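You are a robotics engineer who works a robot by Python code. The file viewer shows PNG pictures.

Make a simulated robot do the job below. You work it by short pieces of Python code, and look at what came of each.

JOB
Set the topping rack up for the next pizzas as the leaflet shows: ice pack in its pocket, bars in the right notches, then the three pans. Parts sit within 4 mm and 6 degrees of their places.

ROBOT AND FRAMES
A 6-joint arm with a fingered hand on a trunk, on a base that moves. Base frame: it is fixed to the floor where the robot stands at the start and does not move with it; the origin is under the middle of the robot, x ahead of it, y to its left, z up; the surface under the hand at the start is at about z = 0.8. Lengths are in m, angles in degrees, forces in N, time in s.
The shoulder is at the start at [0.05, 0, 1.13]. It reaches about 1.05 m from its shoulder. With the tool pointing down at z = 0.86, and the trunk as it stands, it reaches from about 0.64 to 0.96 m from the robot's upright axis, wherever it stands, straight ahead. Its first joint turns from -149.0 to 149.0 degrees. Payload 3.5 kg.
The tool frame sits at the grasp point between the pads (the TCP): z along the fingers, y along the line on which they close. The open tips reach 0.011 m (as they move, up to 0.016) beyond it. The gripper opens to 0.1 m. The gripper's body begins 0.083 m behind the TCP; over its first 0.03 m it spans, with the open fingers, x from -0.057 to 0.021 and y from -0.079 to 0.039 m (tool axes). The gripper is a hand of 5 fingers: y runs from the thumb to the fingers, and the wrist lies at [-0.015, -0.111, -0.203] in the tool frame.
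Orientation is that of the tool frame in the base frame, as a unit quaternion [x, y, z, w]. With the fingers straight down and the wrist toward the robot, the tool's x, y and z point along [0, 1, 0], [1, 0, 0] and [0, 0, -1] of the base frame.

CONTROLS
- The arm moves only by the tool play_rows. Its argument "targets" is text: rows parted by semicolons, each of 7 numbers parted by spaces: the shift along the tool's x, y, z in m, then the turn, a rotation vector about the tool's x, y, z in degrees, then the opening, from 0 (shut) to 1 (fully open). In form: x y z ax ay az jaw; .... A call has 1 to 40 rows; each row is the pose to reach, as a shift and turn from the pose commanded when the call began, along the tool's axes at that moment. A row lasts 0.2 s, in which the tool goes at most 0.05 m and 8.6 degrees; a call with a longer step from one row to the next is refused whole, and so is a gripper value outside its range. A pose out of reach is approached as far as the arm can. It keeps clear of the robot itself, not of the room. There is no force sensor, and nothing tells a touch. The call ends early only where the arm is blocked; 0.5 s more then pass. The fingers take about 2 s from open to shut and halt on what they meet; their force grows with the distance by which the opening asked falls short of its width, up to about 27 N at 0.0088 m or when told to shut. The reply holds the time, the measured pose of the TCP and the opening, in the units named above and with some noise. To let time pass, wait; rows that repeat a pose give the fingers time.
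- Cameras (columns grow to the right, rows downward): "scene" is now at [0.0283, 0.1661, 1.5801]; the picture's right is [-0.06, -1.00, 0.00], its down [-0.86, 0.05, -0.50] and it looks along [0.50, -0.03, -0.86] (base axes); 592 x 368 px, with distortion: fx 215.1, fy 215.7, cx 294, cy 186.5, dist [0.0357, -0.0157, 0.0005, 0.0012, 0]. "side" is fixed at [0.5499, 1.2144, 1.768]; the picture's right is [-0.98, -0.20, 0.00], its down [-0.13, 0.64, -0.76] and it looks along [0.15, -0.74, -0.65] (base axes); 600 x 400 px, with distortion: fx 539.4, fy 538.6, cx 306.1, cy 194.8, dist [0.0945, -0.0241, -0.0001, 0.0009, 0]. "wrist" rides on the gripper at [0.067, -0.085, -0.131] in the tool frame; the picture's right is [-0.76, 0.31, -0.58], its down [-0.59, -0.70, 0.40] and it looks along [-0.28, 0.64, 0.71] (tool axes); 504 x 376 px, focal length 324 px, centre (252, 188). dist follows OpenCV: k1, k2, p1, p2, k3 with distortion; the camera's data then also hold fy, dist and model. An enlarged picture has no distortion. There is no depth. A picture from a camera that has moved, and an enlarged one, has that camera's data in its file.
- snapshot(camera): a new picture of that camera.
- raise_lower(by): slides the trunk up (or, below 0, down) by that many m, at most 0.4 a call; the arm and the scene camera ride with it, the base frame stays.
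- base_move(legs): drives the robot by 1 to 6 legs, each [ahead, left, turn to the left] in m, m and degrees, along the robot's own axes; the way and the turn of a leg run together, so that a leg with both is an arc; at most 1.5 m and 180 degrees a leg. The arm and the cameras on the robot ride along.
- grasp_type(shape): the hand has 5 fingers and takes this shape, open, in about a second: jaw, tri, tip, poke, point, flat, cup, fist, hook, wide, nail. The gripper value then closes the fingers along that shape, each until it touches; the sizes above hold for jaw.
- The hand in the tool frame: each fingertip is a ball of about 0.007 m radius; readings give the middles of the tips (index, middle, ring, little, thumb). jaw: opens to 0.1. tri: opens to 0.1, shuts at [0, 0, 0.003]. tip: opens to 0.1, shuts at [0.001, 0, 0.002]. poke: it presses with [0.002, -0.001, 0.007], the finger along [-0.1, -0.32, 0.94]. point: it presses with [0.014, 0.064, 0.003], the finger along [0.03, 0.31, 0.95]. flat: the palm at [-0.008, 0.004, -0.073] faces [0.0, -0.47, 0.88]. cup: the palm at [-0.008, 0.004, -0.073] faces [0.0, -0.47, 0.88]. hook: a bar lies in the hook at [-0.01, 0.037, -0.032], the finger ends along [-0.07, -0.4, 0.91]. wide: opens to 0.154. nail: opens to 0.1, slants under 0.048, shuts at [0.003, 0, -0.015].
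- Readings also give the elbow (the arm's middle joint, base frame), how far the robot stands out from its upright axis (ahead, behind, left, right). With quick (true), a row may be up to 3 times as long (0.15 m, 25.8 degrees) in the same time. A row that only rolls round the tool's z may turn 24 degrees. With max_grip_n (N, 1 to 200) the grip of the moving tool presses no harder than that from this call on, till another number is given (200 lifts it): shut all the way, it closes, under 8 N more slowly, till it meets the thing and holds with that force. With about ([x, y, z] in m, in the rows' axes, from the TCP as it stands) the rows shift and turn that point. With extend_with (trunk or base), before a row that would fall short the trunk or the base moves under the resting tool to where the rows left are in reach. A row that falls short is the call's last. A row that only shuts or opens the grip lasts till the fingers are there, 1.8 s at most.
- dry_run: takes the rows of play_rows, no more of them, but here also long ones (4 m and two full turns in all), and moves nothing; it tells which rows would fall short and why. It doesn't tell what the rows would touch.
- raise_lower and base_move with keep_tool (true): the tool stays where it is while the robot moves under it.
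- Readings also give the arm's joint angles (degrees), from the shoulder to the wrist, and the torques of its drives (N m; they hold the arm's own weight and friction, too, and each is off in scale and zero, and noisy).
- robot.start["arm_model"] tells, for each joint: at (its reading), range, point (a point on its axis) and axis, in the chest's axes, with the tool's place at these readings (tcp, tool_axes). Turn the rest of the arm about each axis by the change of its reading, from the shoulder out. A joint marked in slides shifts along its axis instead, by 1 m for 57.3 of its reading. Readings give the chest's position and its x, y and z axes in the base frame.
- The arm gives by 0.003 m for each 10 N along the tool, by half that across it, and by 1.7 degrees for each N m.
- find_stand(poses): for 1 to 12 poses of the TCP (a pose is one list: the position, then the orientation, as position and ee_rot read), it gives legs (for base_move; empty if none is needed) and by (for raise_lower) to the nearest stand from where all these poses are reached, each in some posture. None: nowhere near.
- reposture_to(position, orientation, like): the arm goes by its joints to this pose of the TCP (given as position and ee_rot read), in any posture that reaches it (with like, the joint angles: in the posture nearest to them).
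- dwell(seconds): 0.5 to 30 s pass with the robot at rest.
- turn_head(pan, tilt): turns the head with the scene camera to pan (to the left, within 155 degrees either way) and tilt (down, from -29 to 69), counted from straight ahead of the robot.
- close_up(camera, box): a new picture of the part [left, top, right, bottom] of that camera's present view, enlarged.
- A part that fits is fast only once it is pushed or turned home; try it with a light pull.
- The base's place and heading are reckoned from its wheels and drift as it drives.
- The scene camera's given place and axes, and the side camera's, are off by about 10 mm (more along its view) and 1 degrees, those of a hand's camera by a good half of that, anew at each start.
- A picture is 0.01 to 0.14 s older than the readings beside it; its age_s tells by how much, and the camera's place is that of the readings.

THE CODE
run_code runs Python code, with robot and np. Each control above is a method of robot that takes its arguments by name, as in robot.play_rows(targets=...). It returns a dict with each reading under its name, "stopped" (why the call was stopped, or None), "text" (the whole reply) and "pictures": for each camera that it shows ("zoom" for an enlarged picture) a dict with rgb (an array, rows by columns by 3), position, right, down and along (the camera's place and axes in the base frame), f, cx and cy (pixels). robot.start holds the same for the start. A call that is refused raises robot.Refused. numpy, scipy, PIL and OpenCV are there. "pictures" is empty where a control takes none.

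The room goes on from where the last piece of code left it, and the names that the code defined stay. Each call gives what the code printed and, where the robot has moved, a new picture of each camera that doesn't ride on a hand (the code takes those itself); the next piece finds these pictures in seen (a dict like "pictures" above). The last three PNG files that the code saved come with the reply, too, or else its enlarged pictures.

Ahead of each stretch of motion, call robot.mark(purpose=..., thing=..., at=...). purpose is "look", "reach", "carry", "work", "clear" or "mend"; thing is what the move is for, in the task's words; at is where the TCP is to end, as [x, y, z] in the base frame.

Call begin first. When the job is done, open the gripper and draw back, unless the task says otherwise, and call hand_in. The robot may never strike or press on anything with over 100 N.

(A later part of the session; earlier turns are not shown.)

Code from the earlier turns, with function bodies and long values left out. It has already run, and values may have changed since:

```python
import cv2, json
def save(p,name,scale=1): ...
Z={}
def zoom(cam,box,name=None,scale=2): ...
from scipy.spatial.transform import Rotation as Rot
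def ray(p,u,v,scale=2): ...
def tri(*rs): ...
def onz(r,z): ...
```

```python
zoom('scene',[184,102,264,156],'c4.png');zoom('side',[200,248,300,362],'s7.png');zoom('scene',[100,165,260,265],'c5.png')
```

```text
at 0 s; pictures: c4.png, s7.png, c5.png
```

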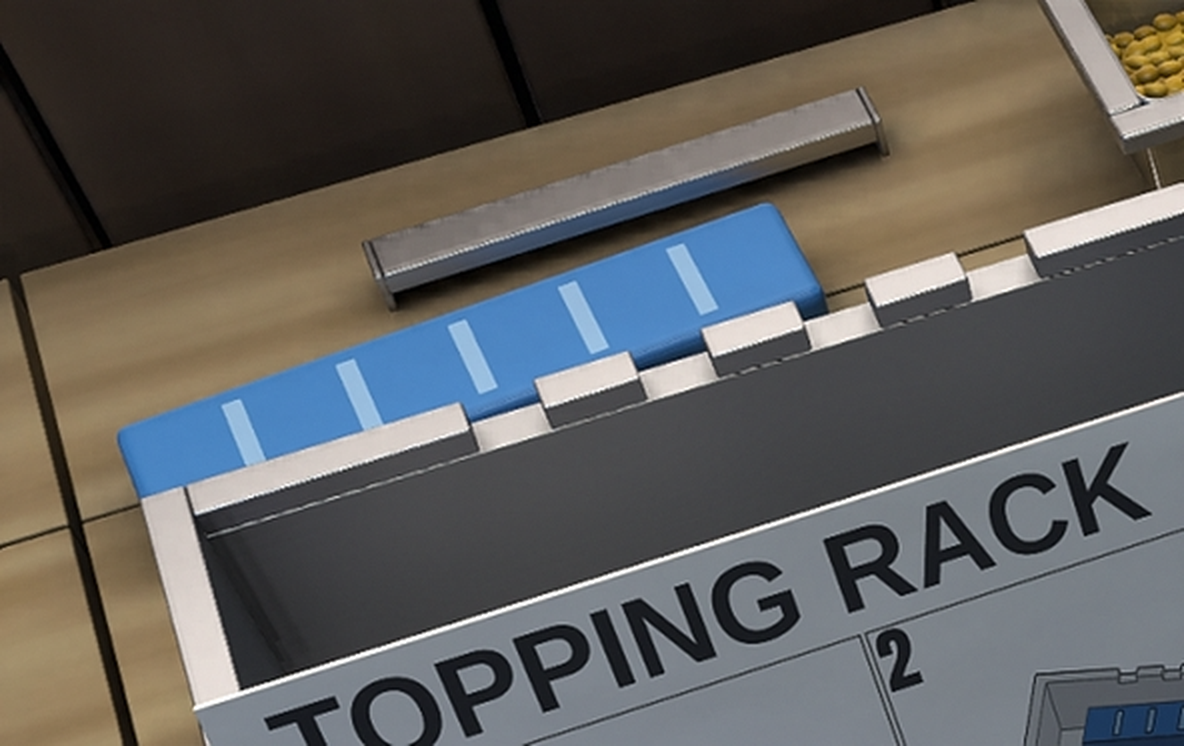

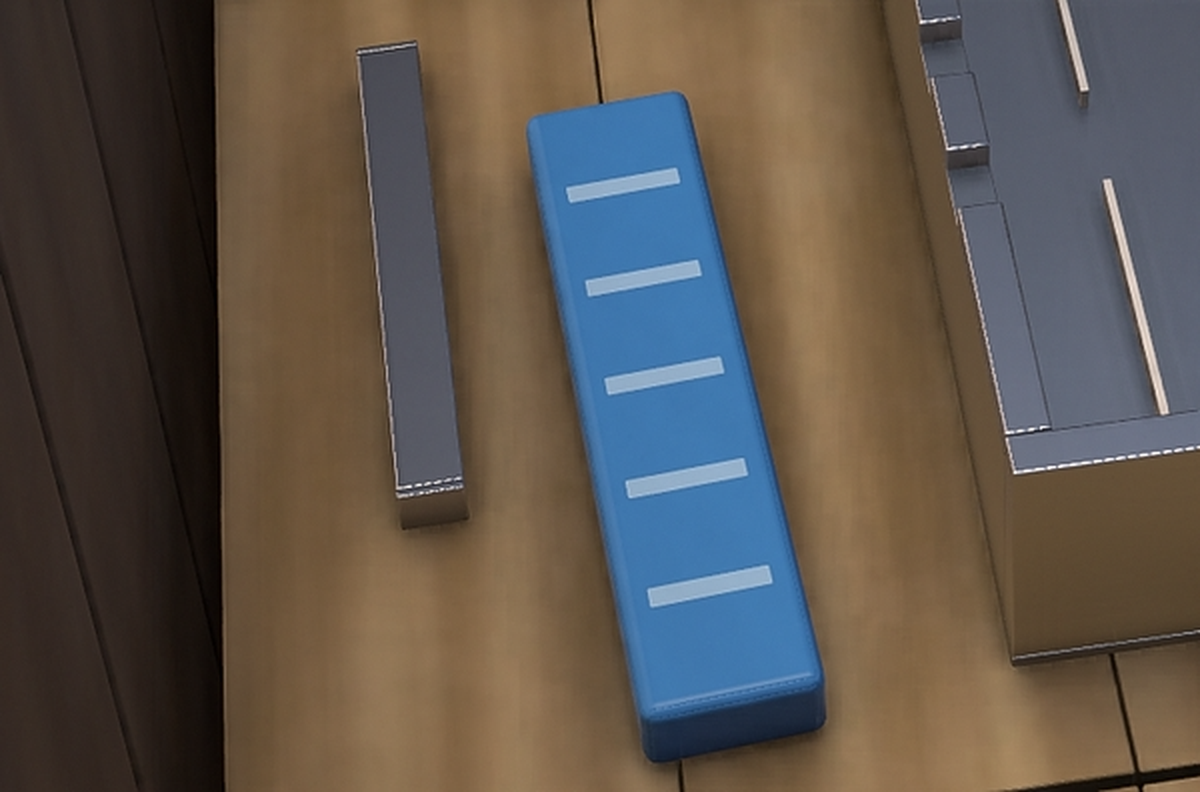

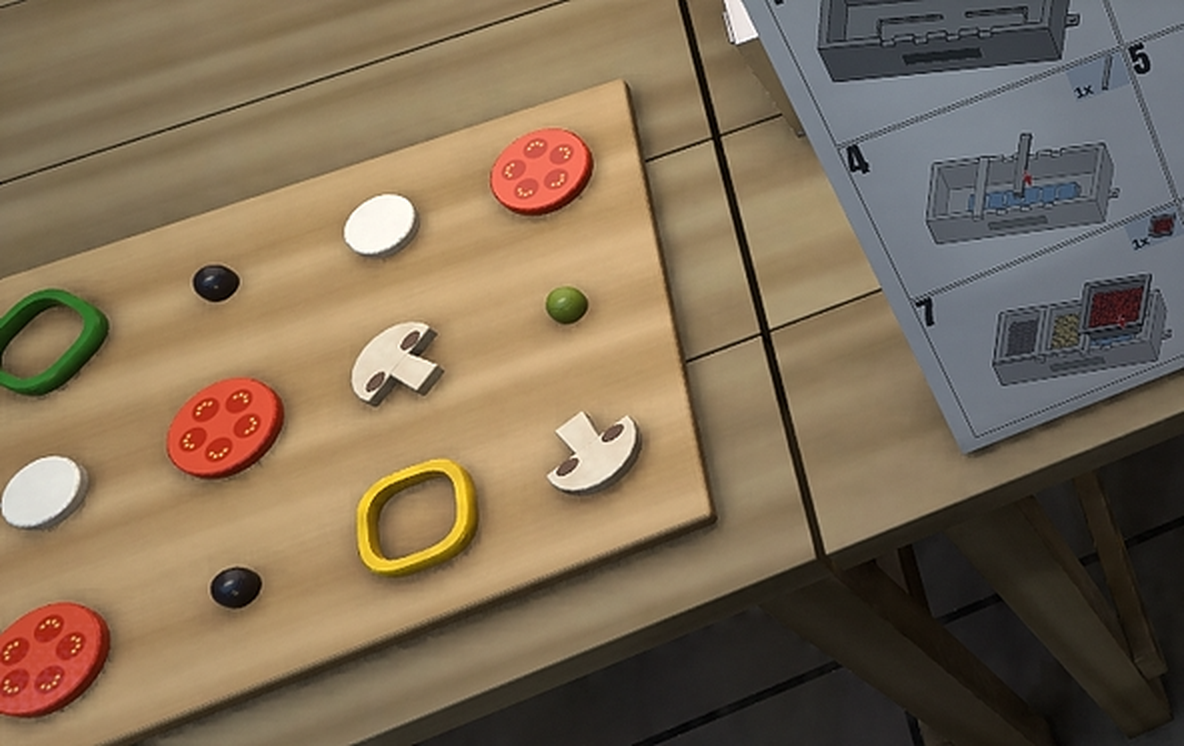

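```python
from scipy.optimize import least_squares
from PIL import ImageDraw
def camof(n): 
    return Z[n].get('cam')
for n in Z:
    Z[n]['cam']={'c':'scene','z':'scene','s':'side','w':'wrist'}.get(n[0]); Z[n]['stand']=0
Z['h1.png']['cam']='side';Z['h2.png']['cam']='scene';Z['a1.png']['cam']='side';Z['a2.png']['cam']='scene';Z['a3.png']['cam']='side'
OBS=[]
def ob(pic,**kw):
    for k,uv in kw.items(): OBS.append((pic+'.png',k,uv[0],uv[1],uv[2] if len(uv)>2 else 1.5))
ob('c2',oFL=(614,224),oFR=(852,157),oNR=(1055,420),oNL=(803,498),cFL=(66,394),cFR=(483,267),cNR=(597,429),cNL=(165,570),kFR=(341,573),T1=(1097,347),lTR=(899,595),b2FR=(650,635),b2FL=(603,648))
ob('s3',oFL=(352,244),oFR=(346,81),oNR=(793,40),oNL=(822,198),cFL=(402,670),cFR=(368,341),cNR=(663,306),cNL=(723,628),T1=(847,48),kFR=(886,447))
ob('w0',oNL=(33,143),oNR=(224,217),oFR=(278,52),rFR=(231,568),T1=(308,343),T2=(274,515),bolt=(343,460),mNL=(341,597))
ob('c3',rFL=(206,265),rFR=(683,117),rNR=(952,470),rNL=(447,644),mNL=(839,163,3))
ob('s4',rFL=(588,560),rFR=(471,191),rNR=(1029,152),T2=(267,334),bolt=(89,259),mNL=(394,203,3),lTR=(933,63))
ob('a2',bolt=(384,421))
ob('s5',kFR=(149,149),kNR=(770,82),n4R=(198,383),n4L=(209,441),n3R=(227,522),n3L=(239,585),n2R=(257,670),n2L=(271,738),b2FR=(87,90),b2FL=(90,132),b2NR=(679,39),b2NL=(690,79))
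ob('s6',kFL=(293,483),kNL=(1060,377),n1R=(209,81),n1L=(223,153),T3=(985,781))
ob('c4',kFL=(141,499),n1L=(462,402),n1R=(534,379),n2L=(630,350),n2R=(702,328),n3L=(794,301),n3R=(866,279),n4L=(955,251),n4R=(1025,230),
   i1FR=(685,243),i1FL=(666,249),i1NR=(718,308),i1NL=(698,315),i3FL=(447,325),i3FR=(467,319),i3NL=(478,394),i3NR=(498,388),i5FL=(221,404),i5FR=(241,399),
   b1FL=(362,241),b1FR=(862,86),b1NLb=(390,309))
ob('s7',i1FR=(566,187),i1FL=(569,203),i1NR=(678,167),i1NL=(680,183),i3FR=(604,378),i3FL=(607,395),i3NR=(722,356),i3NL=(724,373),i5FR=(647,589),i5FL=(650,608),
   b1FR=(357,49),b1NR=(416,41),b1FL=(397,497),b1NL=(464,489),b1NLb=(468,518))
ob('c5',T3=(718,137),T4=(765,332),T5=(820,560,3),gol=(566,305),bdF=(623,80,3))
ob('a3',T4=(712,624),T5=(882,602,3),gol=(692,732),bdF=(473,702,3))
ob('h1',f0i=(157,643,5),f0t=(692,695,5)); ob('h2',f0i=(394,417,4),f0m=(438,423,4),f0t=(493,648,4)); ob('w0',f0i=(527,361,3),f0m=(563,397,3),f0r=(607,420,3))
def tips(r):
    R=Rot.from_quat(r['ee_rot']); return np.array(r['position'])+R.apply(np.array(r['fingertips']))
KN={}
def known(tag,r,stand):
    for c,t in zip('imrlt',tips(r)): KN[tag+c]=(t,stand)
known('f0',robot.start,0)
ZG={'table':['T1','T2','T3','T4','T5','b1NLb'],'rack':['kFR','kNR','kFL','kNL']+['n%d%s'%(i,s) for i in (1,2,3,4) for s in 'LR'],
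 'pan':[a+b for a in 'ocr' for b in('FL','FR','NL','NR')],'ice':[k for k in set(o[1] for o in OBS) if k[0]=='i'],'bar':['b1FL','b1FR','b1NL','b1NR','b2FL','b2FR','b2NL','b2NR']}
CAL={'scene':np.zeros(6),'side':np.zeros(6),'wrist':np.zeros(6)}
ST={0:np.zeros(3)}; STC={0:np.zeros(2)}; STS={}
def st_apply(s,P,st=None,vec=False):
    q=(st or ST)[s]; c,sn=np.cos(q[2]),np.sin(q[2]); Rz=np.array([[c,-sn,0],[sn,c,0],[0,0,1]])
    if vec: return Rz@P
    C=np.array([*STC[s],0]); return Rz@(P-C)+C+np.array([q[0],q[1],0])
def campose(p,cal=None,st=None):
    cal=cal or CAL
    A=np.array([p['right'],p['down'],p['along']],float).T
    U,_,Vt=np.linalg.svd(A);A=U@Vt
    d=cal[p['cam']]; o=np.array(p['position'])+A@d[:3]; A=A@cv2.Rodrigues(np.array(d[3:],float))[0]
    if p['cam']!='side': o=st_apply(p['stand'],o,st); A=st_apply(p['stand'],A,st,True)
    return o,A
def proj_(p,o,A,X,scale=2):
    q=(np.atleast_2d(X)-o)@A; x=q[:,0]/q[:,2];y=q[:,1]/q[:,2]
    if p.get('dist') is not None:
        k1,k2,p1,p2,k3=p['dist'];r2=x*x+y*y;g=1+k1*r2+k2*r2*r2+k3*r2**3
        x,y=x*g+2*p1*x*y+p2*(r2+2*x*x),y*g+p1*(r2+2*y*y)+2*p2*x*y
    return np.stack([(p['f']*x+p['cx']+0.5)*scale-0.5,(p.get('fy',p['f'])*y+p['cy']+0.5)*scale-0.5],1)
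def proj(n,X): p=Z[n+'.png']; return proj_(p,*campose(p),X)
def cray(n,u,v):
    p=Z[n+'.png'];o,A=campose(p);q=dict(p);q.update(position=o,right=A[:,0],down=A[:,1],along=A[:,2]);return ray(q,u,v)
PT={};ZL={'table':0.79,'rack':0.888,'pan':0.857,'ice':0.817,'bar':0.808}
def BA(verbose=True):
    names=sorted(set(o[1] for o in OBS if o[1] not in KN))
    zg={k:g for g,l in ZG.items() for k in l}
    for k in names:
        if k not in PT:
            rs=[cray(o[0][:-4],o[2],o[3]) for o in OBS if o[1]==k]
            PT[k]=onz(rs[0],ZL[zg[k]]) if k in zg else tri(*rs)[0]
    ss=[s for s in ST if s!=0]; gs=list(ZG); idx={k:i for i,k in enumerate(names)}
    x0=np.concatenate([CAL['scene'],CAL['side'],CAL['wrist']]+[ST[s] for s in ss]+[[ZL[g] for g in gs]]+[PT[k] for k in names])
    pics={}
    for o in OBS: pics.setdefault(o[0],[]).append(o)
    def unpack(x):
        cal={'scene':x[:6],'side':x[6:12],'wrist':x[12:18]};st={0:np.zeros(3)};i=18
        for s in ss: st[s]=x[i:i+3];i+=3
        zl=dict(zip(gs,x[i:i+len(gs)]));i+=len(gs)
        return cal,st,zl,x[i:].reshape(-1,3)
    def res(x,rep=False):
        cal,st,zl,P=unpack(x);out=[]
        for n,os in pics.items():
            p=Z[n];o,A=campose(p,cal,st)
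            X=np.array([st_apply(KN[a[1]][1],KN[a[1]][0],st) if a[1] in KN else P[idx[a[1]]] for a in os])
            uv=proj_(p,o,A,X);e=uv-np.array([a[2:4] for a in os]);sg=np.array([a[4] for a in os])[:,None]
            if rep:
                for a,ee,s_ in zip(os,e,sg):
                    if np.abs(ee).max()>2.2*s_: print('  resid',n,a[1],ee.round(1))
            out.append((e/sg).ravel())
        out.append([(P[idx[k],2]-zl[g])/0.0003 for k,g in zg.items() if k in idx])
        for c,k in(('scene',1),('side',1),('wrist',0.6)): out.append(cal[c]/(k*np.array([.007,.007,.012,.012,.012,.012])))
        for s in ss: out.append(st[s]/STS[s])
        return np.concatenate(out)
    s=least_squares(res,x0,loss='soft_l1',f_scale=2,x_scale=0.001)
    cal,st,zl,P=unpack(s.x);CAL.update(cal);ST.update(st);ZL.update(zl)
    for k in names: PT[k]=P[idx[k]]
    if verbose:
        res(s.x,True);print('cost',s.cost,len(s.fun)-len(s.x))
        for c in CAL: print(c,CAL[c][:3]*1000,np.degrees(CAL[c][3:]))
        print({k:(v[:2]*1000,np.degrees(v[2])) for k,v in ST.items()},ZL)
    return s,idx,len(x0)-3*len(names)
s,idx,off=BA()
d=PT['kFL']-PT['kFR'];TH=np.arctan2(-d[0],d[1]);print('heading',np.degrees(TH))
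def T(P): P=np.asarray(P);return Rot.from_euler('z',-TH).apply(P)
def W(P): P=np.asarray(P);return Rot.from_euler('z',TH).apply(P)
C=np.linalg.inv(s.jac.T@s.jac)
for k in sorted(PT): print(k,T(PT[k]),np.sqrt(np.diag(C)[off+3*idx[k]:off+3*idx[k]+3]).round(4))
```

```text
resid c2.png T1 [146.5 192.2]
  resid s3.png T1 [-5.6  1. ]
  resid w0.png T1 [-3.4 -3.8]
cost 478.64013661750414 114
scene [-1.3374 -3.0318 -5.7682] [-0.2917 -0.4731 -0.3872]
side [ 0.231  -5.5891 -2.8981] [-0.0607 -0.0538  0.0318]
wrist [ 7.8758 -5.1289  1.9916] [ 0.0501 -0.2158 -0.1849]
{0: (array([0., 0.]), np.float64(0.0))} {'table': np.float64(0.803556397928445), 'rack': np.float64(0.8971444737658097), 'pan': np.float64(0.8662618208939793), 'ice': np.float64(0.8304057448048519), 'bar': np.float64(0.8186539642328238)}
heading 21.254540965762267
T1 [ 0.8126 -0.4613  0.8038] [0.0022 0.0019 0.0021]
T2 [ 0.6786 -0.4633  0.8034] [0.0011 0.0015 0.0021]
T3 [0.6796 0.3321 0.8034] [0.0029 0.0041 0.0021]
T4 [0.5471 0.3326 0.8036] [0.0032 0.004  0.0021]
T5 [0.4168 0.3342 0.8035] [0.0037 0.004  0.0021]
b1FL [1.0176 0.2086 0.8187] [0.0028 0.0042 0.002 ]
b1FR [1.0224 0.0196 0.8187] [0.0025 0.0033 0.002 ]
b1NL [0.9971 0.209  0.8187] [0.0028 0.0042 0.002 ]
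b1NLb [0.9974 0.2084 0.8036] [0.0028 0.0042 0.0021]
b1NR [1.0023 0.0189 0.8187] [0.0025 0.0034 0.002 ]
b2FL [ 0.8469 -0.1969  0.8185] [0.0016 0.002  0.002 ]
b2FR [ 0.8455 -0.2165  0.8187] [0.0016 0.0019 0.002 ]
b2NL [ 0.6569 -0.1907  0.8187] [0.0013 0.0019 0.002 ]
b2NR [ 0.656  -0.2109  0.8187] [0.0012 0.0018 0.002 ]
bdF [0.7303 0.3704 0.814 ] [0.0033 0.0046 0.003 ]
bolt [ 0.7244 -0.5034  0.8075] [0.0014 0.0017 0.0022]
cFL [ 1.0072 -0.0446  0.8663] [0.0024 0.003  0.0017]
cFR [ 1.0118 -0.2189  0.8662] [0.0023 0.0024 0.0017]
cNL [ 0.9015 -0.0468  0.8662] [0.002  0.0027 0.0017]
cNR [ 0.9058 -0.2211  0.8663] [0.0019 0.002  0.0017]
gol [0.5956 0.4198 0.8209] [0.0034 0.0045 0.0023]
i1FL [0.9561 0.1102 0.8303] [0.0025 0.0036 0.0019]
i1FR [0.9564 0.1032 0.8303] [0.0024 0.0036 0.0019]
i1NL [0.9197 0.1083 0.8305] [0.0024 0.0035 0.0019]
i1NR [0.9198 0.1012 0.8305] [0.0023 0.0035 0.0019]
i3FL [0.9508 0.1897 0.8304] [0.0026 0.004  0.0019]
i3FR [0.9511 0.1828 0.8303] [0.0026 0.0039 0.0019]
i3NL [0.9142 0.1875 0.8305] [0.0025 0.0039 0.0019]
i3NR [0.9141 0.1807 0.8305] [0.0025 0.0038 0.0019]
i5FL [0.9453 0.2693 0.8304] [0.0028 0.0043 0.002 ]
i5FR [0.9454 0.2625 0.8303] [0.0028 0.0043 0.002 ]
kFL [0.84   0.2885 0.8972] [0.0027 0.0042 0.0016]
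kFR [ 0.84   -0.0937  0.897 ] [0.0017 0.0024 0.0016]
kNL [0.6587 0.2884 0.8971] [0.0027 0.0039 0.0016]
kNR [ 0.6586 -0.0934  0.8971] [0.0015 0.0022 0.0016]
lTR [ 0.5863 -0.164   1.0676] [0.0013 0.0017 0.001 ]
mNL [ 0.6306 -0.5162  0.8082] [0.0013 0.0017 0.0024]
n1L [0.8402 0.1893 0.8971] [0.0024 0.0037 0.0016]
n1R [0.8401 0.1662 0.8973] [0.0023 0.0036 0.0016]
n2L [0.8401 0.1357 0.8972] [0.0023 0.0034 0.0016]
n2R [0.8401 0.1123 0.8972] [0.0022 0.0033 0.0016]
n3L [0.8401 0.0821 0.8971] [0.0021 0.0032 0.0016]
n3R [0.8398 0.0585 0.8971] [0.002  0.003  0.0016]
n4L [0.8402 0.0282 0.8972] [0.002  0.0029 0.0016]
n4R [0.8399 0.0048 0.8971] [0.0019 0.0028 0.0016]
oFL [ 1.0154 -0.2772  0.8662] [0.0024 0.0022 0.0017]
oFR [ 1.0144 -0.3825  0.8662] [0.0024 0.0019 0.0017]
oNL [ 0.8407 -0.2759  0.8662] [0.0016 0.0017 0.0017]
oNR [ 0.84   -0.3807  0.8664] [0.0016 0.0014 0.0017]
rFL [ 0.6338 -0.2576  0.8663] [0.0011 0.0013 0.0017]
rFR [ 0.6272 -0.4319  0.8663] [0.0009 0.0011 0.0017]
rNL [ 0.4743 -0.2518  0.8663] [0.0014 0.0014 0.0017]
rNR [ 0.4678 -0.4257  0.8663] [0.0011 0.0014 0.0017]
at 0 s; pictures: none, as the robot has not moved
```

```python
OBS[:]=[o for o in OBS if not(o[0]=='c2.png' and o[1]=='T1')]
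s,idx,off=BA()
d=PT['kFL']-PT['kFR'];TH=np.arctan2(-d[0],d[1]);print('heading',np.degrees(TH))
def tz(n,u,v,z): return T(onz(cray(n,u,v),z))
def onplane(n,u,v,ax,val):
    o,d=cray(n,u,v);o=T(o);d=T(d);return o+d*(val-o[ax])/d[ax]
zt=ZL['table'];zr=ZL['rack'];zp=ZL['pan']
for k in ['kFL','kFR','kNL','kNR','oFL','oFR','oNL','oNR','cFL','cFR','cNL','cNR','rFL','rFR','rNL','rNR','b1FL','b1FR','b1NL','b1NR','b2FL','b2FR','b2NL','b2NR','lTR']: print(k,T(PT[k]))
kFL,kFR,kNL=T(PT['kFL']),T(PT['kFR']),T(PT['kNL'])
print('rack inner top',tz('s5',203,176,zr),tz('s5',735,117,zr),tz('s6',338,428,zr),tz('s6',990,339,zr))
yi=tz('s5',735,117,zr)[1]
print('floor corner',onplane('s5',720,344,1,yi),'rack foot',onplane('s6',291,721,1,kFL[1]),onplane('s6',1021,616,1,kFL[1]))
print('notch depth',onplane('s5',248,402,1,T(PT['n4R'])[1]),onplane('s5',310,690,1,T(PT['n2R'])[1]))
zf=onplane('s5',720,344,1,yi)[2]
a=tz('s5',458,776,zf);print('rail end bottom',a,tz('s5',683,748,zf));zrail=onplane('s5',456,759,1,a[1])[2];print('rail top',zrail)
for uv in[(393,492),(607,466),(407,499),(599,475),(456,759),(469,757),(672,731),(684,729)]: print(uv,tz('s5',*uv,zrail))
for uv in[(402,120),(414,118),(620,92),(632,90)]: print(uv,tz('s6',*uv,zrail))
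print('flange bottom',onplane('s4',590,583,1,T(PT['rFL'])[1]),onplane('s3',404,685,1,T(PT['cFL'])[1]))
print('red inner',[tz('c3',*uv,zp) for uv in[(264,283),(672,153),(893,450),(464,597)]])
print('red inner edges',[tz('c3',*uv,zp) for uv in[(470,216),(780,296),(680,523),(360,437)]])
print('corn inner edges',[tz('c2',*uv,zp) for uv in[(290,349),(510,355),(360,477),(148,470)]])
print('wall/table back',tz('s3',218,108,zt),tz('s7',222,600,zt),tz('c4',400,160,zt))
print('bar body bottom',onplane('s5',104,150,1,T(PT['b2FL'])[1]),'lip inner',tz('s5',100,131,ZL['bar']),tz('s5',682,79,ZL['bar']))
print('ice',[tz('s7',*uv,ZL['ice']-0.002) for uv in[(526,118),(686,90),(642,722),(822,682)]],tz('s7',648,764,zt),tz('s7',827,728,zt))
print('food red',T(tri(cray('c3',421,371),cray('s4',715,497))[0]))
print('leaf TL',T(tri(cray('c4',193,708),cray('a3',678,286))[0]),'bottom',tz('c5',968,453,zt),tz('a3',567,547,zt))
print('mill post top',T(tri(cray('h2',390,443),cray('a2',458,260))[0]))
print('start TCP',T(robot.start['position']))
# boom sections
r0=robot.start;Sh=np.array([0.0507,-0.0002,0.0003])+np.array(r0['chest position']);Wr=np.array([0.6069,-0.208,0.1643])+np.array(r0['chest position'])
bx=(Wr-Sh)/np.linalg.norm(Wr-Sh);by=np.cross([0,0,1],bx);by/=np.linalg.norm(by);bz=np.cross(bx,by);B=np.array([bx,by,bz]);print('L',np.linalg.norm(Wr-Sh))
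for nm,a,b in[('screw collar L',('a1',704,54),('a2',582,409)),('screw collar R',('a1',738,15),('a2',694,432))]:
    X,e=tri(cray(*a),cray(*b));print(nm,B@(X-Sh),e)
def onboom(n,u,v,y):
    o,d=cray(n,u,v);o=B@(o-Sh);d=B@d;return o+d*(y-o[1])/d[1]
for y in(0.04,0.05,0.06): print(y,[onboom('a1',*uv,y) for uv in[(590,228),(615,241),(900,395),(1160,535),(335,58),(600,198),(665,72),(715,85),(295,0)]])
for uv in[(540,400),(728,432),(603,181),(738,198)]:
    o,d=cray('a2',*uv);o=B@(o-Sh);d=B@d
    print(uv,[o+d*(z-o[2])/d[2] for z in(0.04,0.055)])
```

```text
cost 22.607658038580894 112
scene [ 0.1492 -1.9562 -4.348 ] [-0.206  -0.529  -0.4392]
side [-0.2207 -4.5365 -2.4362] [-0.0153 -0.0416  0.0523]
wrist [ 7.4118 -5.3103  1.4103] [ 0.0021 -0.0853 -0.2342]
{0: (array([0., 0.]), np.float64(0.0))} {'table': np.float64(0.8024271732820449), 'rack': np.float64(0.8966524284171994), 'pan': np.float64(0.866421590197301), 'ice': np.float64(0.8300392009687255), 'bar': np.float64(0.8186438824783749)}
heading 21.247557453948858
kFL [0.8402 0.2882 0.8966]
kFR [ 0.8402 -0.0941  0.8966]
kNL [0.6589 0.2882 0.8967]
kNR [ 0.6586 -0.0939  0.8967]
oFL [ 1.0155 -0.2771  0.8664]
oFR [ 1.0145 -0.3825  0.8664]
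oNL [ 0.8408 -0.276   0.8663]
oNR [ 0.8402 -0.3807  0.8666]
cFL [ 1.0073 -0.0446  0.8664]
cFR [ 1.0119 -0.2188  0.8664]
cNL [ 0.9016 -0.0469  0.8663]
cNR [ 0.9059 -0.2211  0.8665]
rFL [ 0.6339 -0.2577  0.8664]
rFR [ 0.6273 -0.4318  0.8664]
rNL [ 0.4744 -0.252   0.8664]
rNR [ 0.4681 -0.4256  0.8665]
b1FL [1.0177 0.2085 0.8186]
b1FR [1.0225 0.0195 0.8187]
b1NL [0.9973 0.2089 0.8186]
b1NR [1.0024 0.0188 0.8186]
b2FL [ 0.847  -0.197   0.8186]
b2FR [ 0.8456 -0.2166  0.8187]
b2NL [ 0.657  -0.1908  0.8186]
b2NR [ 0.6561 -0.211   0.8186]
lTR [ 0.5863 -0.1645  1.0672]
rack inner top [ 0.8266 -0.0798  0.8967] [ 0.6722 -0.0802  0.8967] [0.8273 0.2748 0.8967] [0.6719 0.2748 0.8967]
floor corner [ 0.6721 -0.0802  0.8079] rack foot [0.8404 0.2882 0.8027] [0.6582 0.2882 0.8026]
notch depth [0.8265 0.0045 0.8873] [0.8267 0.1119 0.8869]
rail end bottom [0.7809 0.0769 0.8079] [0.7183 0.077  0.8079]
rail top 0.8148274824206243
(393, 492) [ 0.7807 -0.0273  0.8148]
(607, 466) [ 0.7179 -0.0276  0.8148]
(407, 499) [ 0.7772 -0.0238  0.8148]
(599, 475) [ 0.7209 -0.0244  0.8148]
(456, 759) [0.7815 0.0769 0.8148]
(469, 757) [0.7779 0.0767 0.8148]
(672, 731) [0.7216 0.0765 0.8148]
(684, 729) [0.7182 0.0764 0.8148]
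(402, 120) [0.7808 0.1162 0.8148]
(414, 118) [0.7774 0.116  0.8148]
(620, 92) [0.7208 0.1162 0.8148]
(632, 90) [0.7175 0.116  0.8148]
flange bottom [ 0.633  -0.2577  0.859 ] [ 1.0073 -0.0446  0.8594]
red inner [array([ 0.6198, -0.2709,  0.8664]), array([ 0.6149, -0.4197,  0.8664]), array([ 0.4821, -0.4138,  0.8664]), array([ 0.4872, -0.2654,  0.8664])]
red inner edges [array([ 0.6179, -0.3453,  0.8664]), array([ 0.5486, -0.4172,  0.8664]), array([ 0.4846, -0.339 ,  0.8664]), array([ 0.5528, -0.2675,  0.8664])]
corn inner edges [array([ 0.9968, -0.132 ,  0.8664]), array([ 0.959 , -0.208 ,  0.8664]), array([ 0.9183, -0.1299,  0.8664]), array([ 0.9542, -0.059 ,  0.8664])]
wall/table back [ 1.0716 -0.4643  0.8024] [1.0729 0.2255 0.8024] [1.0741 0.1873 0.8024]
bar body bottom [ 0.843  -0.197   0.8102] lip inner [ 0.844  -0.1964  0.8186] [ 0.6595 -0.1912  0.8186]
ice [array([0.9675, 0.069 , 0.828 ]), array([0.9136, 0.0653, 0.828 ]), array([0.9513, 0.3058, 0.828 ]), array([0.8987, 0.3012, 0.828 ])] [0.9509 0.3032 0.8024] [0.8978 0.2999 0.8024]
food red [ 0.585  -0.3135  0.8409]
leaf TL [0.5869 0.2536 1.0674] bottom [0.4398 0.252  0.8024] [0.627  0.2505 0.8024]
mill post top [0.0861 0.1446 1.5848]
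start TCP [ 0.5977 -0.4395  1.0918]
L 0.6159831815885886
screw collar L [0.3529 0.0285 0.049 ] 9.512416504634313e-05
screw collar R [ 0.3534 -0.0266  0.0489] 0.00016655669258456554
0.04 [array([ 0.3598,  0.04  , -0.0473]), array([ 0.346 ,  0.04  , -0.0471]), array([ 0.1912,  0.04  , -0.047 ]), array([ 0.0569,  0.04  , -0.0467]), array([ 0.5126,  0.04  , -0.0325]), array([ 0.3625,  0.04  , -0.0313]), array([0.3636, 0.04  , 0.0381]), array([0.3402, 0.04  , 0.0436]), array([ 0.5432,  0.04  , -0.0158])]
0.05 [array([ 0.3587,  0.05  , -0.0422]), array([ 0.3449,  0.05  , -0.042 ]), array([ 0.1914,  0.05  , -0.0419]), array([ 0.0581,  0.05  , -0.0416]), array([ 0.5102,  0.05  , -0.0274]), array([ 0.3613,  0.05  , -0.0263]), array([0.3624, 0.05  , 0.0426]), array([0.3392, 0.05  , 0.048 ]), array([ 0.5406,  0.05  , -0.0109])]
0.06 [array([ 0.3575,  0.06  , -0.037 ]), array([ 0.3439,  0.06  , -0.0368]), array([ 0.1916,  0.06  , -0.0367]), array([ 0.0594,  0.06  , -0.0365]), array([ 0.5079,  0.06  , -0.0224]), array([ 0.3601,  0.06  , -0.0213]), array([0.3613, 0.06  , 0.0471]), array([0.3382, 0.06  , 0.0524]), array([ 0.538,  0.06 , -0.006])]
(540, 400) [array([0.36  , 0.0474, 0.04  ]), array([0.3487, 0.051 , 0.055 ])]
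(728, 432) [array([ 0.3639, -0.0464,  0.04  ]), array([ 0.3525, -0.0394,  0.055 ])]
(603, 181) [array([0.5088, 0.0392, 0.04  ]), array([0.4922, 0.0431, 0.055 ])]
(738, 198) [array([ 0.5123, -0.0327,  0.04  ]), array([ 0.4956, -0.0262,  0.055 ])]
at 0 s; pictures: none, as the robot has not moved
```

```python
def zoomc(cam,box,name,stand=None):
    p=zoom(cam,box,name+'.png'); p['cam']=cam; p['stand']=CUR if stand is None else stand; return p
def snap(cam,name):
    r=robot.snapshot(camera=cam);p=r['pictures'][cam];save(p,name+'.png',2);p['cam']=cam;p['stand']=CUR;Z[name+'.png']=p;return p
CUR=0
zoomc('scene',[0,200,300,368],'c6');zoomc('scene',[280,130,520,290],'c7');zoomc('side',[180,0,400,140],'s8')
```

```text
at 0 s; pictures: c6.png, c7.png, s8.png
```

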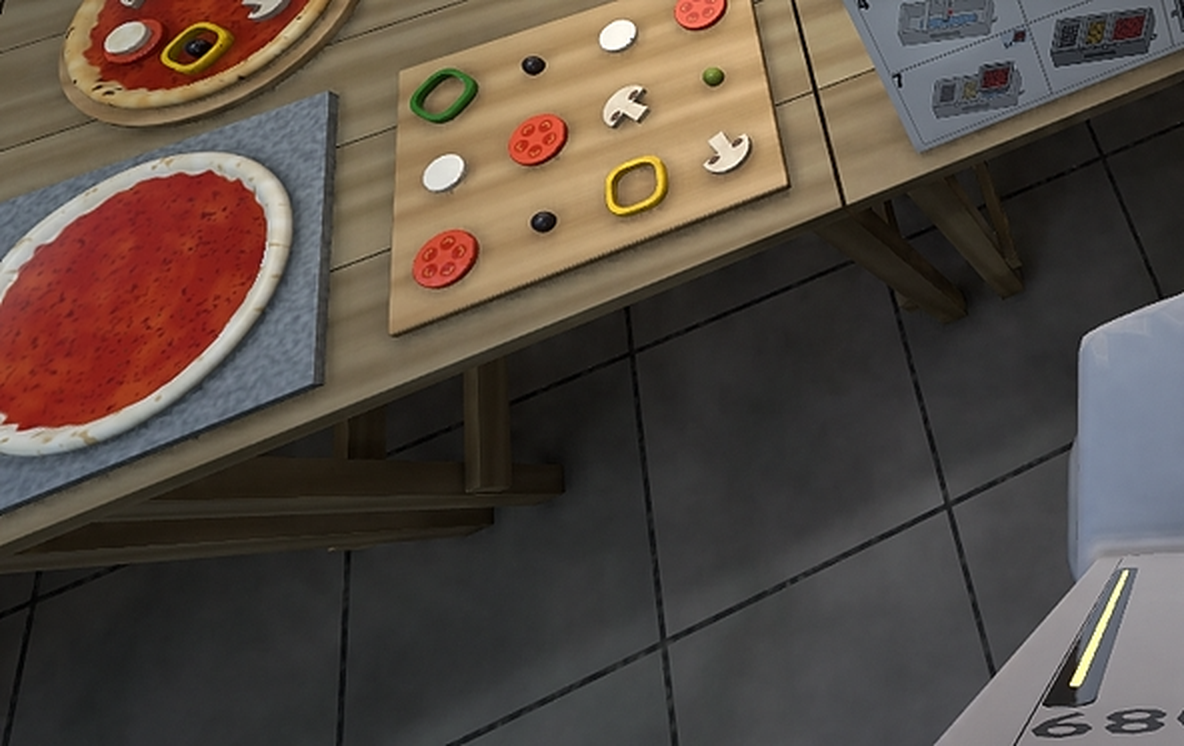

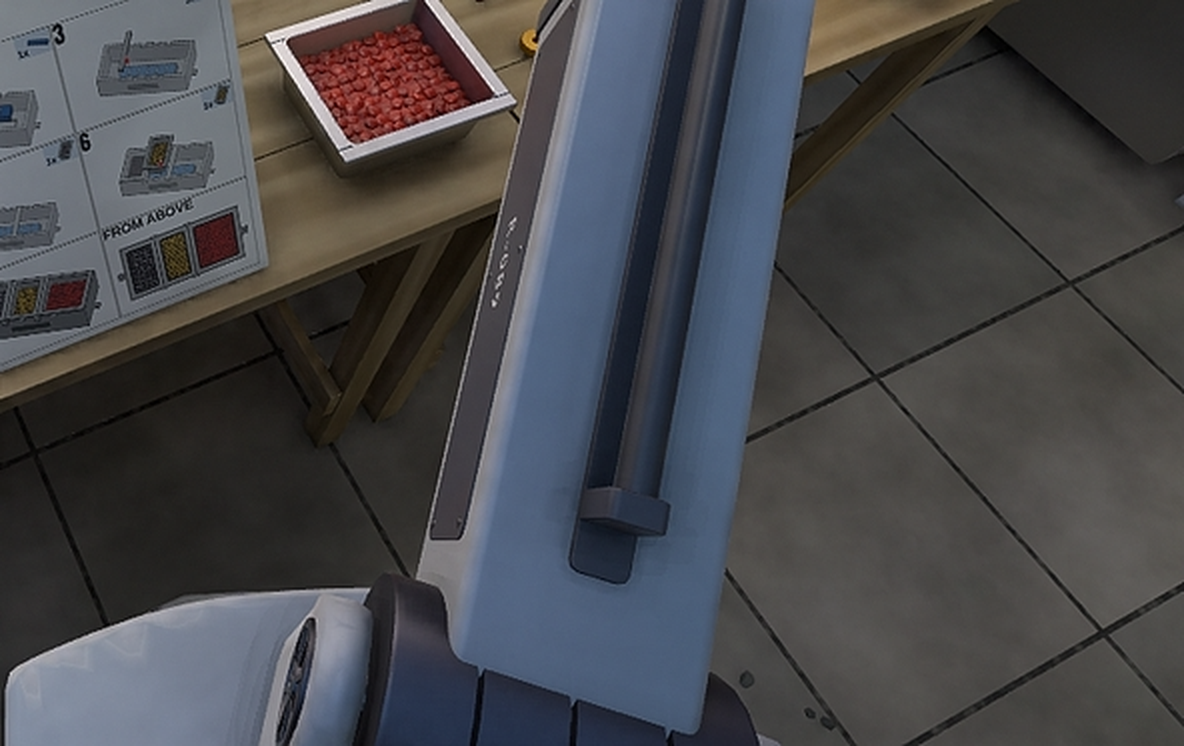

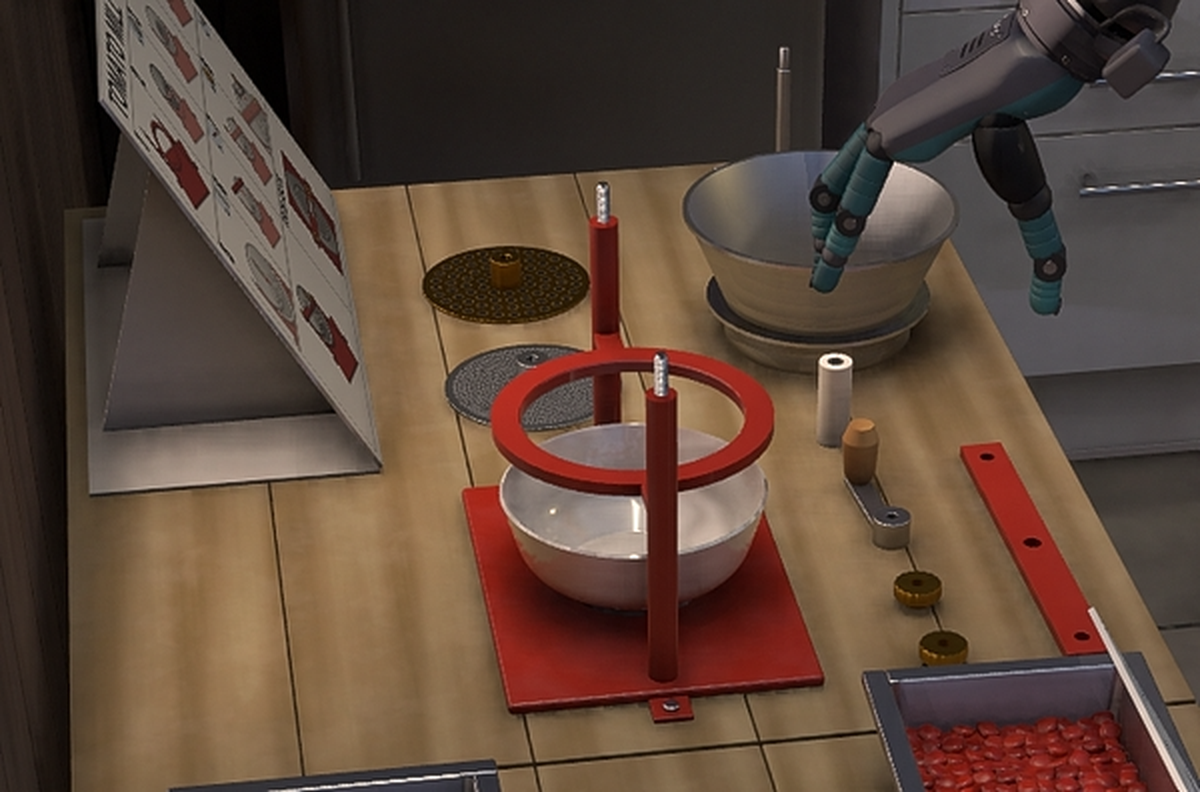

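```python
for uv in[(966,316),(945,322),(1022,290),(1003,296),(565,492),(495,525)]: print(uv,tz('c6',*uv,0))
for uv in[(318,446),(380,421)]: print(uv,tz('c7',*uv,0))
print('post',T(tri(cray('h2',390,443),cray('s8',661,354))[0]),tz('s8',663,675,zt+0.006))
for z in(0.15,0.25,0.35): print(z,[onz(cray('a3',*uv),z)[:2] for uv in[(790,418),(830,398),(910,390),(1000,403),(1080,440)]])
print('chest',[onz(cray('c6',*uv),1.0)[:2] for uv in[(1082,338),(1180,293),(1070,520)]],onz(cray('c7',300,590),1.0))
print('wall', [onplane('s8',*uv,0,1.09) for uv in[(280,20),(300,180)]])
print(T(Z['s1.png']['position']))
for n,uv in [('c4',(105,245)),('c4',(533,122)),('c2',(355,300)),('c2',(708,192))]: print(tz(n,*uv,zt))
```

```text
(966, 316) [0.4682 0.3695 0.    ]
(945, 322) [0.4737 0.4072 0.    ]
(1022, 290) [0.4702 0.2618 0.    ]
(1003, 296) [0.4742 0.2971 0.    ]
(565, 492) [0.4711 1.0563 0.    ]
(495, 525) [0.4681 1.1638 0.    ]
(318, 446) [ 0.4692 -0.3972  0.    ]
(380, 421) [ 0.4654 -0.5127  0.    ]
post [ 0.7243 -0.5337  1.0172] [ 0.7242 -0.5351  0.8084]
0.15 [array([ 0.179 , -0.3171]), array([ 0.1249, -0.3647]), array([ 0.0178, -0.4018]), array([-0.0989, -0.402 ]), array([-0.1937, -0.3555])]
0.25 [array([ 0.2019, -0.2228]), array([ 0.1511, -0.2675]), array([ 0.0506, -0.3023]), array([-0.0589, -0.3025]), array([-0.1479, -0.2589])]
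0.35 [array([ 0.2248, -0.1285]), array([ 0.1774, -0.1703]), array([ 0.0834, -0.2028]), array([-0.0189, -0.203 ]), array([-0.102 , -0.1622])]
chest [array([0.1119, 0.2169]), array([0.1374, 0.1507]), array([0.0101, 0.2238])] [0.1483 0.0536 1.    ]
wall [array([1.09  , 6.1463, 3.764 ]), array([1.09  , 5.8064, 3.9111])]
[0.9526 0.9326 1.768 ]
[1.074  0.2967 0.8024]
[1.074  0.1366 0.8024]
[ 1.0963 -0.1932  0.8024]
[ 1.101  -0.361   0.8024]
at 0 s; pictures: none, as the robot has not moved
```

```python
r0=robot.start;R0=Rot.from_quat(r0['ee_rot']);P0=np.array(r0['position'])
def ontool(n,u,v,x,r=r0):
    R=Rot.from_quat(r['ee_rot']);o,d=cray(n,u,v);o=R.inv().apply(o-np.array(r['position']));d=R.inv().apply(d);return o+d*(x-o[0])/d[0]
for nm,uv,x in[('idx DIP',(180,588),.007),('idx PIP',(215,503),.014),('idx MCP',(290,312),.012),('mid PIP',(151,445),-.004),('th IP',(705,612),.008),('th MP',(657,460),0),('th base',(580,260),0),('palm low',(390,355),.015),('palm heel',(720,232),.01),('back',(330,150),0),('cam',(890,198),.075),('cam2',(995,90),.075)]: print(nm,ontool('h1',*uv,x))
AM=r0['arm_model'];Q0=np.array(AM['at']);AX=np.array(AM['axis']);AP=np.array(AM['point']);RT0=np.array(AM['tool_axes']).T;PT0=np.array(AM['tcp'])
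U,_,Vt=np.linalg.svd(RT0);RT0=U@Vt
WOFF=RT0.T@(AP[5]-PT0);print(WOFF)
RNG=np.array(AM['range'])
def rv(a,deg): return cv2.Rodrigues(np.asarray(a,float)/np.linalg.norm(a)*np.radians(deg))[0]
L0=np.linalg.norm(AP[5]-AP[1])-Q0[3]/57.3
def ik(P,R,base,zc=1.2147,flip=False):
    # P,R in table frame; base=(x,y,heading deg) in table frame
    Rb=rv([0,0,1],base[2]);p=Rb.T@(P-np.array([base[0],base[1],zc]));r=Rb.T@R
    w=p+r@WOFF;d=w-AP[1];L=np.linalg.norm(d)
    q1=-np.degrees(np.arctan2(d[1],d[0]));q2=90+np.degrees(np.arcsin(d[2]/L));q4=(L-L0)*57.3
    R12=rv(AX[0],q1-Q0[0])@rv(AX[1],q2-Q0[1])
    a=AX[4]/np.linalg.norm(AX[4]);b0=rv(a,-Q0[4])@AX[5];b0=b0-a*(a@b0);b0/=np.linalg.norm(b0)
    Rz=rv(a,-Q0[4])@rv(AX[5],-Q0[5])@rv(AX[6],-Q0[6])@RT0
    F=np.array([a,b0,np.cross(a,b0)]).T
    Mx=F.T@R12.T@r@Rz.T@F
    e=Rot.from_matrix(Mx).as_euler('XYX',degrees=True)
    if not flip: e=np.array([e[0]+180,-e[1],e[2]+180])
    e=(e+180)%360-180
    return np.array([q1,q2,0,q4,*e]),Rb@AP[1]+np.array([base[0],base[1],zc]),P+R@WOFF
RW=rv([0,0,1],np.degrees(TH))
print(ik(T(P0),RW.T@R0.as_matrix(),(0,0,-np.degrees(TH)),1.1297)[0])
def ori(yaw,tilt=0,lean=0):
    # yaw: direction of tool y in table frame; tilt>0 brings the wrist over the TCP; lean about tool y
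    return rv([0,0,1],yaw)@np.array([[0,1,0],[1,0,0],[0,0,-1.]]).T@rv([0,1,0],lean)@rv([1,0,0],tilt)
print(ori(0)@WOFF,ori(0,10)@WOFF,ori(0,0,10)@WOFF)
```

```text
idx DIP [ 0.007   0.0501 -0.0136]
idx PIP [ 0.014   0.0423 -0.0362]
idx MCP [ 0.012   0.0287 -0.0774]
mid PIP [-0.004   0.0588 -0.0393]
th IP [ 0.008  -0.0594 -0.0192]
th MP [ 0.     -0.0464 -0.0474]
th base [ 0.     -0.0279 -0.0881]
palm low [ 0.015   0.0076 -0.0714]
palm heel [ 0.01   -0.0562 -0.1003]
back [ 0.      0.0237 -0.1065]
cam [ 0.075  -0.0925 -0.1366]
cam2 [ 0.075  -0.1098 -0.1586]
[-0.015  -0.1111 -0.2029]
[ 20.5423 105.5466   0.       7.7105  12.9246 -70.756  -20.9841]
[-0.1111 -0.015   0.2029] [-0.0742 -0.015   0.2191] [-0.1111 -0.05    0.1972]
at 0 s; pictures: none, as the robot has not moved
```

```python
def seg(a,b,n): return np.linspace(a,b,n)
def boxd(X,c,h,Rm=None):
    q=(X-c) if Rm is None else (X-c)@Rm
    q=np.abs(q)-h;return np.linalg.norm(np.maximum(q,0),axis=1)+np.minimum(q.max(1),0)
lt=np.array([0.587,1.0675]);lb=np.array([0.44,0.8025]);ld=(lt-lb)/np.linalg.norm(lt-lb)
OBST={'leaf':(np.array([(lt[0]+lb[0])/2+.001,0.0445,(lt[1]+lb[1])/2]),np.array([np.linalg.norm(lt-lb)/2,0.2095,0.002]),np.array([[ld[0],0,ld[1]],[0,1,0],[-ld[1],0,ld[0]]]).T),
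 'gus':(np.array([0.57,0.045,0.90]),np.array([0.035,0.135,0.10]),None),
 'wall':(np.array([1.178,0,1.2]),np.array([0.1,3,1.2]),None),
 'post':(np.array([0.724,-0.534,0.91]),np.array([0.01,0.01,0.108]),None),
 'mill':(np.array([0.724,-0.63,0.88]),np.array([0.10,0.10,0.075]),None),
 'rackF':(np.array([0.833,0.097,0.85]),np.array([0.007,0.191,0.0467]),None),
 'rackN':(np.array([0.666,0.097,0.85]),np.array([0.007,0.191,0.0467]),None),
 'rackL':(np.array([0.7494,0.281,0.85]),np.array([0.091,0.007,0.0467]),None),
 'rackR':(np.array([0.7494,-0.087,0.85]),np.array([0.091,0.007,0.0467]),None)}
HAX=np.array([0,0.6013,0.799])
def handpts(gap=0.06,tipsin=True):
    g=gap/2+0.007;L=[]
    for t in np.linspace(0,0.10,5): L.append((*(WOFF+HAX*t),0.055 if t<0.03 else 0.04))
    L.append((0.07,-0.098,-0.145,0.028));L.append((0.04,-0.098,-0.15,0.02))
    for x in(0.008,-0.018,-0.044):
        for y,z,r in[(-0.03,-0.11,0.02),(0.0,-0.098,0.02),(0.024,-0.083,0.016)]: L.append((x,y,z,r))
    for p in seg([0,-0.028,-0.088,0.02],[0,-0.02-g*0.47,-0.047,0.013],4): L.append(p)
    if tipsin:
        L.append((0,-0.018-g*.73,-0.02,0.011));L.append((0,-g,0.003,0.007))
        for x,dz in((0.006,0),(-0.011,0.003),(-0.028,0),(-0.043,-0.015)):
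            L.append((x,0.03+g*0.5,-0.04+dz,0.011));L.append((x,g,0.001+dz,0.007))
    return np.array(L)
def clear(P,R,base,zc=1.2147,gap=0.06,skip=(),tipsin=True,full=False):
    q,S,Wc=ik(P,R,base,zc);L=np.linalg.norm(Wc-S);bx=(Wc-S)/L;by=np.cross([0,0,1],bx);by/=np.linalg.norm(by);bz=np.cross(bx,by)
    pts=[]
    for t0,t1,h in((0.1,0.365,0.047),(0.365,L-0.04,0.037)):
        ts=np.linspace(t0,t1,60)[:,None]
        for a,b in((1,-1),(0.5,-1),(0,-1),(-.5,-1),(-1,-1),(1,0),(-1,0),(1,-.5),(-1,-.5)): pts.append(S+ts*bx+h*a*by+h*b*bz)
    pts=np.vstack(pts);H=handpts(gap,tipsin);HP=P+H[:,:3]@R.T
    out={}
    for k,(c,h,Rm) in OBST.items():
        if k in skip: continue
        out['boom-'+k]=boxd(pts,c,h,Rm).min();out['hand-'+k]=(boxd(HP,c,h,Rm)-H[:,3]).min()
    if full: return q,out
    k=min(out,key=out.get);return q,k,out[k]
def lim(q):
    m=np.minimum(q-RNG[:,0],RNG[:,1]-q);m[2]=99;m[3]*=5;return m.min()
def show(nm,P,R,base,**kw):
    q,o=clear(np.array(P,float),R,base,full=True,**kw);ks=sorted(o,key=o.get)[:3]
    print(nm,q.round(1),'lim',round(lim(q),1),[(k,round(o[k]*1000)) for k in ks])
for base in[(0.19,0.62,-21),(0.20,0.65,-21),(0.17,0.58,-21),(0.12,0.55,-21)]:
    print(base,'leg clearance',np.hypot(0.468-base[0],base[1]-0.41)-0.313)
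    for lean in(0,-10,10):
        show(' icepick %d'%lean,[0.932,0.185,0.822],ori(3.9,0,lean),base)
        show(' iceplace',[0.7494,0.097,0.828],ori(180,0,lean),base)
    show(' b1pick',[1.01,0.125,0.816],ori(1.5,0,-8),base,gap=0.03)
    show(' b1place',[0.7494,0.178,0.894],ori(-90,0,-8),base,gap=0.03)
```

```text
(0.19, 0.62, -21) leg clearance 0.035402066583997194
 icepick 0 [ 15.9  75.4   0.   15.8  30.9 -50.  -55.6] lim 16.0 [('hand-rackF', 24), ('boom-leaf', 29), ('hand-rackL', 47)]
 iceplace [  17.2   76.9    0.    19.1  -22.8 -106.3  141.2] lim -0.6 [('hand-rackN', 17), ('boom-leaf', 19), ('hand-rackF', 20)]
 icepick -10 [ 13.7  75.    0.   14.5  23.5 -42.1 -54.9] lim 22.3 [('hand-rackF', 24), ('hand-rackL', 28), ('boom-leaf', 48)]
 iceplace [  19.1   77.2    0.    20.4  -17.6 -111.2  135.2] lim -6.9 [('boom-leaf', 4), ('hand-rackN', 17), ('hand-rackF', 21)]
 icepick 10 [ 17.9  75.5   0.   17.2  37.2 -57.7 -54.9] lim 9.1 [('boom-leaf', 13), ('hand-rackF', 22), ('hand-rackL', 68)]
 iceplace [  15.1   76.2    0.    18.   -28.5 -101.8  147.8] lim 4.9 [('hand-rackF', 16), ('hand-rackN', 17), ('boom-leaf', 37)]
 b1pick [ 14.2  76.4   0.   20.2  22.9 -43.9 -51.4] lim -6.0 [('hand-wall', 15), ('boom-leaf', 45), ('hand-rackF', 60)]
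 b1place [  9.7  79.1   0.    8.2 -38.  -69.   67.4] lim 40.9 [('hand-rackN', 33), ('hand-rackL', 53), ('hand-rackF', 63)]
(0.2, 0.65, -21) leg clearance 0.04675547250875839
 icepick 0 [ 18.2  75.6   0.   16.4  31.8 -51.4 -57.9] lim 13.1 [('hand-rackF', 24), ('boom-leaf', 39), ('hand-rackL', 47)]
 iceplace [  19.3   77.1    0.    19.7  -23.8 -105.6  139.1] lim -3.7 [('hand-rackN', 17), ('hand-rackF', 20), ('boom-leaf', 30)]
 icepick -10 [ 16.2  75.1   0.   15.1  25.1 -43.2 -58. ] lim 19.6 [('hand-rackF', 24), ('hand-rackL', 28), ('boom-leaf', 57)]
 iceplace [  21.2   77.4    0.    21.1  -18.8 -110.8  133.1] lim -10.3 [('boom-leaf', 14), ('hand-rackN', 17), ('hand-rackF', 21)]
 icepick 10 [ 20.1  75.7   0.   17.8  37.6 -59.2 -56.7] lim 5.9 [('hand-rackF', 22), ('boom-leaf', 22), ('hand-rackL', 68)]
 iceplace [  17.3   76.4    0.    18.6  -29.4 -100.9  145.8] lim 2.1 [('hand-rackF', 16), ('hand-rackN', 17), ('boom-leaf', 48)]
 b1pick [ 16.3  76.5   0.   20.7  24.3 -44.9 -54. ] lim -8.7 [('hand-wall', 15), ('boom-leaf', 57), ('hand-rackF', 60)]
 b1place [ 12.6  79.2   0.    8.6 -37.6 -67.4  65. ] lim 41.2 [('hand-rackN', 33), ('hand-rackL', 53), ('hand-rackF', 63)]
(0.17, 0.58, -21) leg clearance 0.030080165559013383
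 icepick 0 [ 12.4  75.3   0.   15.4  29.3 -48.2 -51.8] lim 17.9 [('boom-leaf', 15), ('hand-rackF', 24), ('hand-rackL', 47)]
 iceplace [  14.    76.8    0.    18.7  -21.2 -107.3  144.3] lim 1.6 [('boom-leaf', 3), ('hand-rackN', 17), ('hand-rackF', 20)]
 icepick -10 [ 10.1  74.8   0.   14.3  20.8 -40.7 -50.1] lim 23.6 [('hand-rackF', 24), ('hand-rackL', 28), ('boom-leaf', 34)]
 iceplace [  16.    77.1    0.    19.9  -15.7 -111.9  138.3] lim -4.3 [('boom-leaf', 1), ('hand-rackN', 17), ('hand-rackF', 21)]
 icepick 10 [ 14.6  75.3   0.   16.7  36.4 -55.6 -51.9] lim 11.4 [('boom-leaf', 1), ('hand-rackF', 22), ('boom-gus', 59)]
 iceplace [  11.8   76.1    0.    17.7  -27.  -103.2  150.7] lim 6.6 [('hand-rackF', 16), ('hand-rackN', 17), ('boom-leaf', 21)]
 b1pick [ 11.   76.3   0.   19.9  20.7 -42.7 -47.3] lim -4.4 [('hand-wall', 15), ('boom-leaf', 27), ('hand-rackF', 60)]
 b1place [  5.5  79.1   0.    8.1 -38.3 -71.5  70.9] lim 40.4 [('hand-rackN', 33), ('hand-rackL', 53), ('hand-rackF', 63)]
(0.12, 0.55, -21) leg clearance 0.06210531854400575
 icepick 0 [  8.4  75.8   0.   16.9  26.9 -46.9 -46.8] lim 10.4 [('boom-leaf', 1), ('hand-rackF', 24), ('hand-rackL', 47)]
 iceplace [  10.2   77.2    0.    20.1  -19.2 -109.   147.7] lim -5.6 [('boom-leaf', -2), ('hand-rackN', 17), ('hand-rackF', 20)]
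 icepick -10 [  6.1  75.4   0.   15.9  17.3 -39.9 -44.1] lim 15.6 [('boom-leaf', 18), ('hand-rackF', 24), ('hand-rackL', 28)]
 iceplace [  12.3   77.5    0.    21.2  -13.5 -113.2  142. ] lim -10.9 [('boom-leaf', -1), ('hand-rackN', 17), ('hand-rackF', 21)]
 icepick 10 [ 10.6  75.8   0.   18.1  35.  -53.8 -47.7] lim 4.5 [('boom-leaf', -1), ('hand-rackF', 22), ('boom-gus', 48)]
 iceplace [   8.    76.5    0.    19.2  -25.4 -105.2  153.9] lim -1.0 [('boom-leaf', 4), ('hand-rackF', 16), ('hand-rackN', 17)]
 b1pick [  7.4  76.7   0.   21.5  17.8 -42.  -42.2] lim -12.3 [('boom-leaf', 8), ('hand-wall', 15), ('hand-rackF', 60)]
 b1place [  1.2  79.6   0.   10.  -38.4 -74.6  74.1] lim 40.4 [('hand-rackN', 33), ('hand-rackL', 53), ('hand-rackF', 63)]
at 0 s; pictures: none, as the robot has not moved
```

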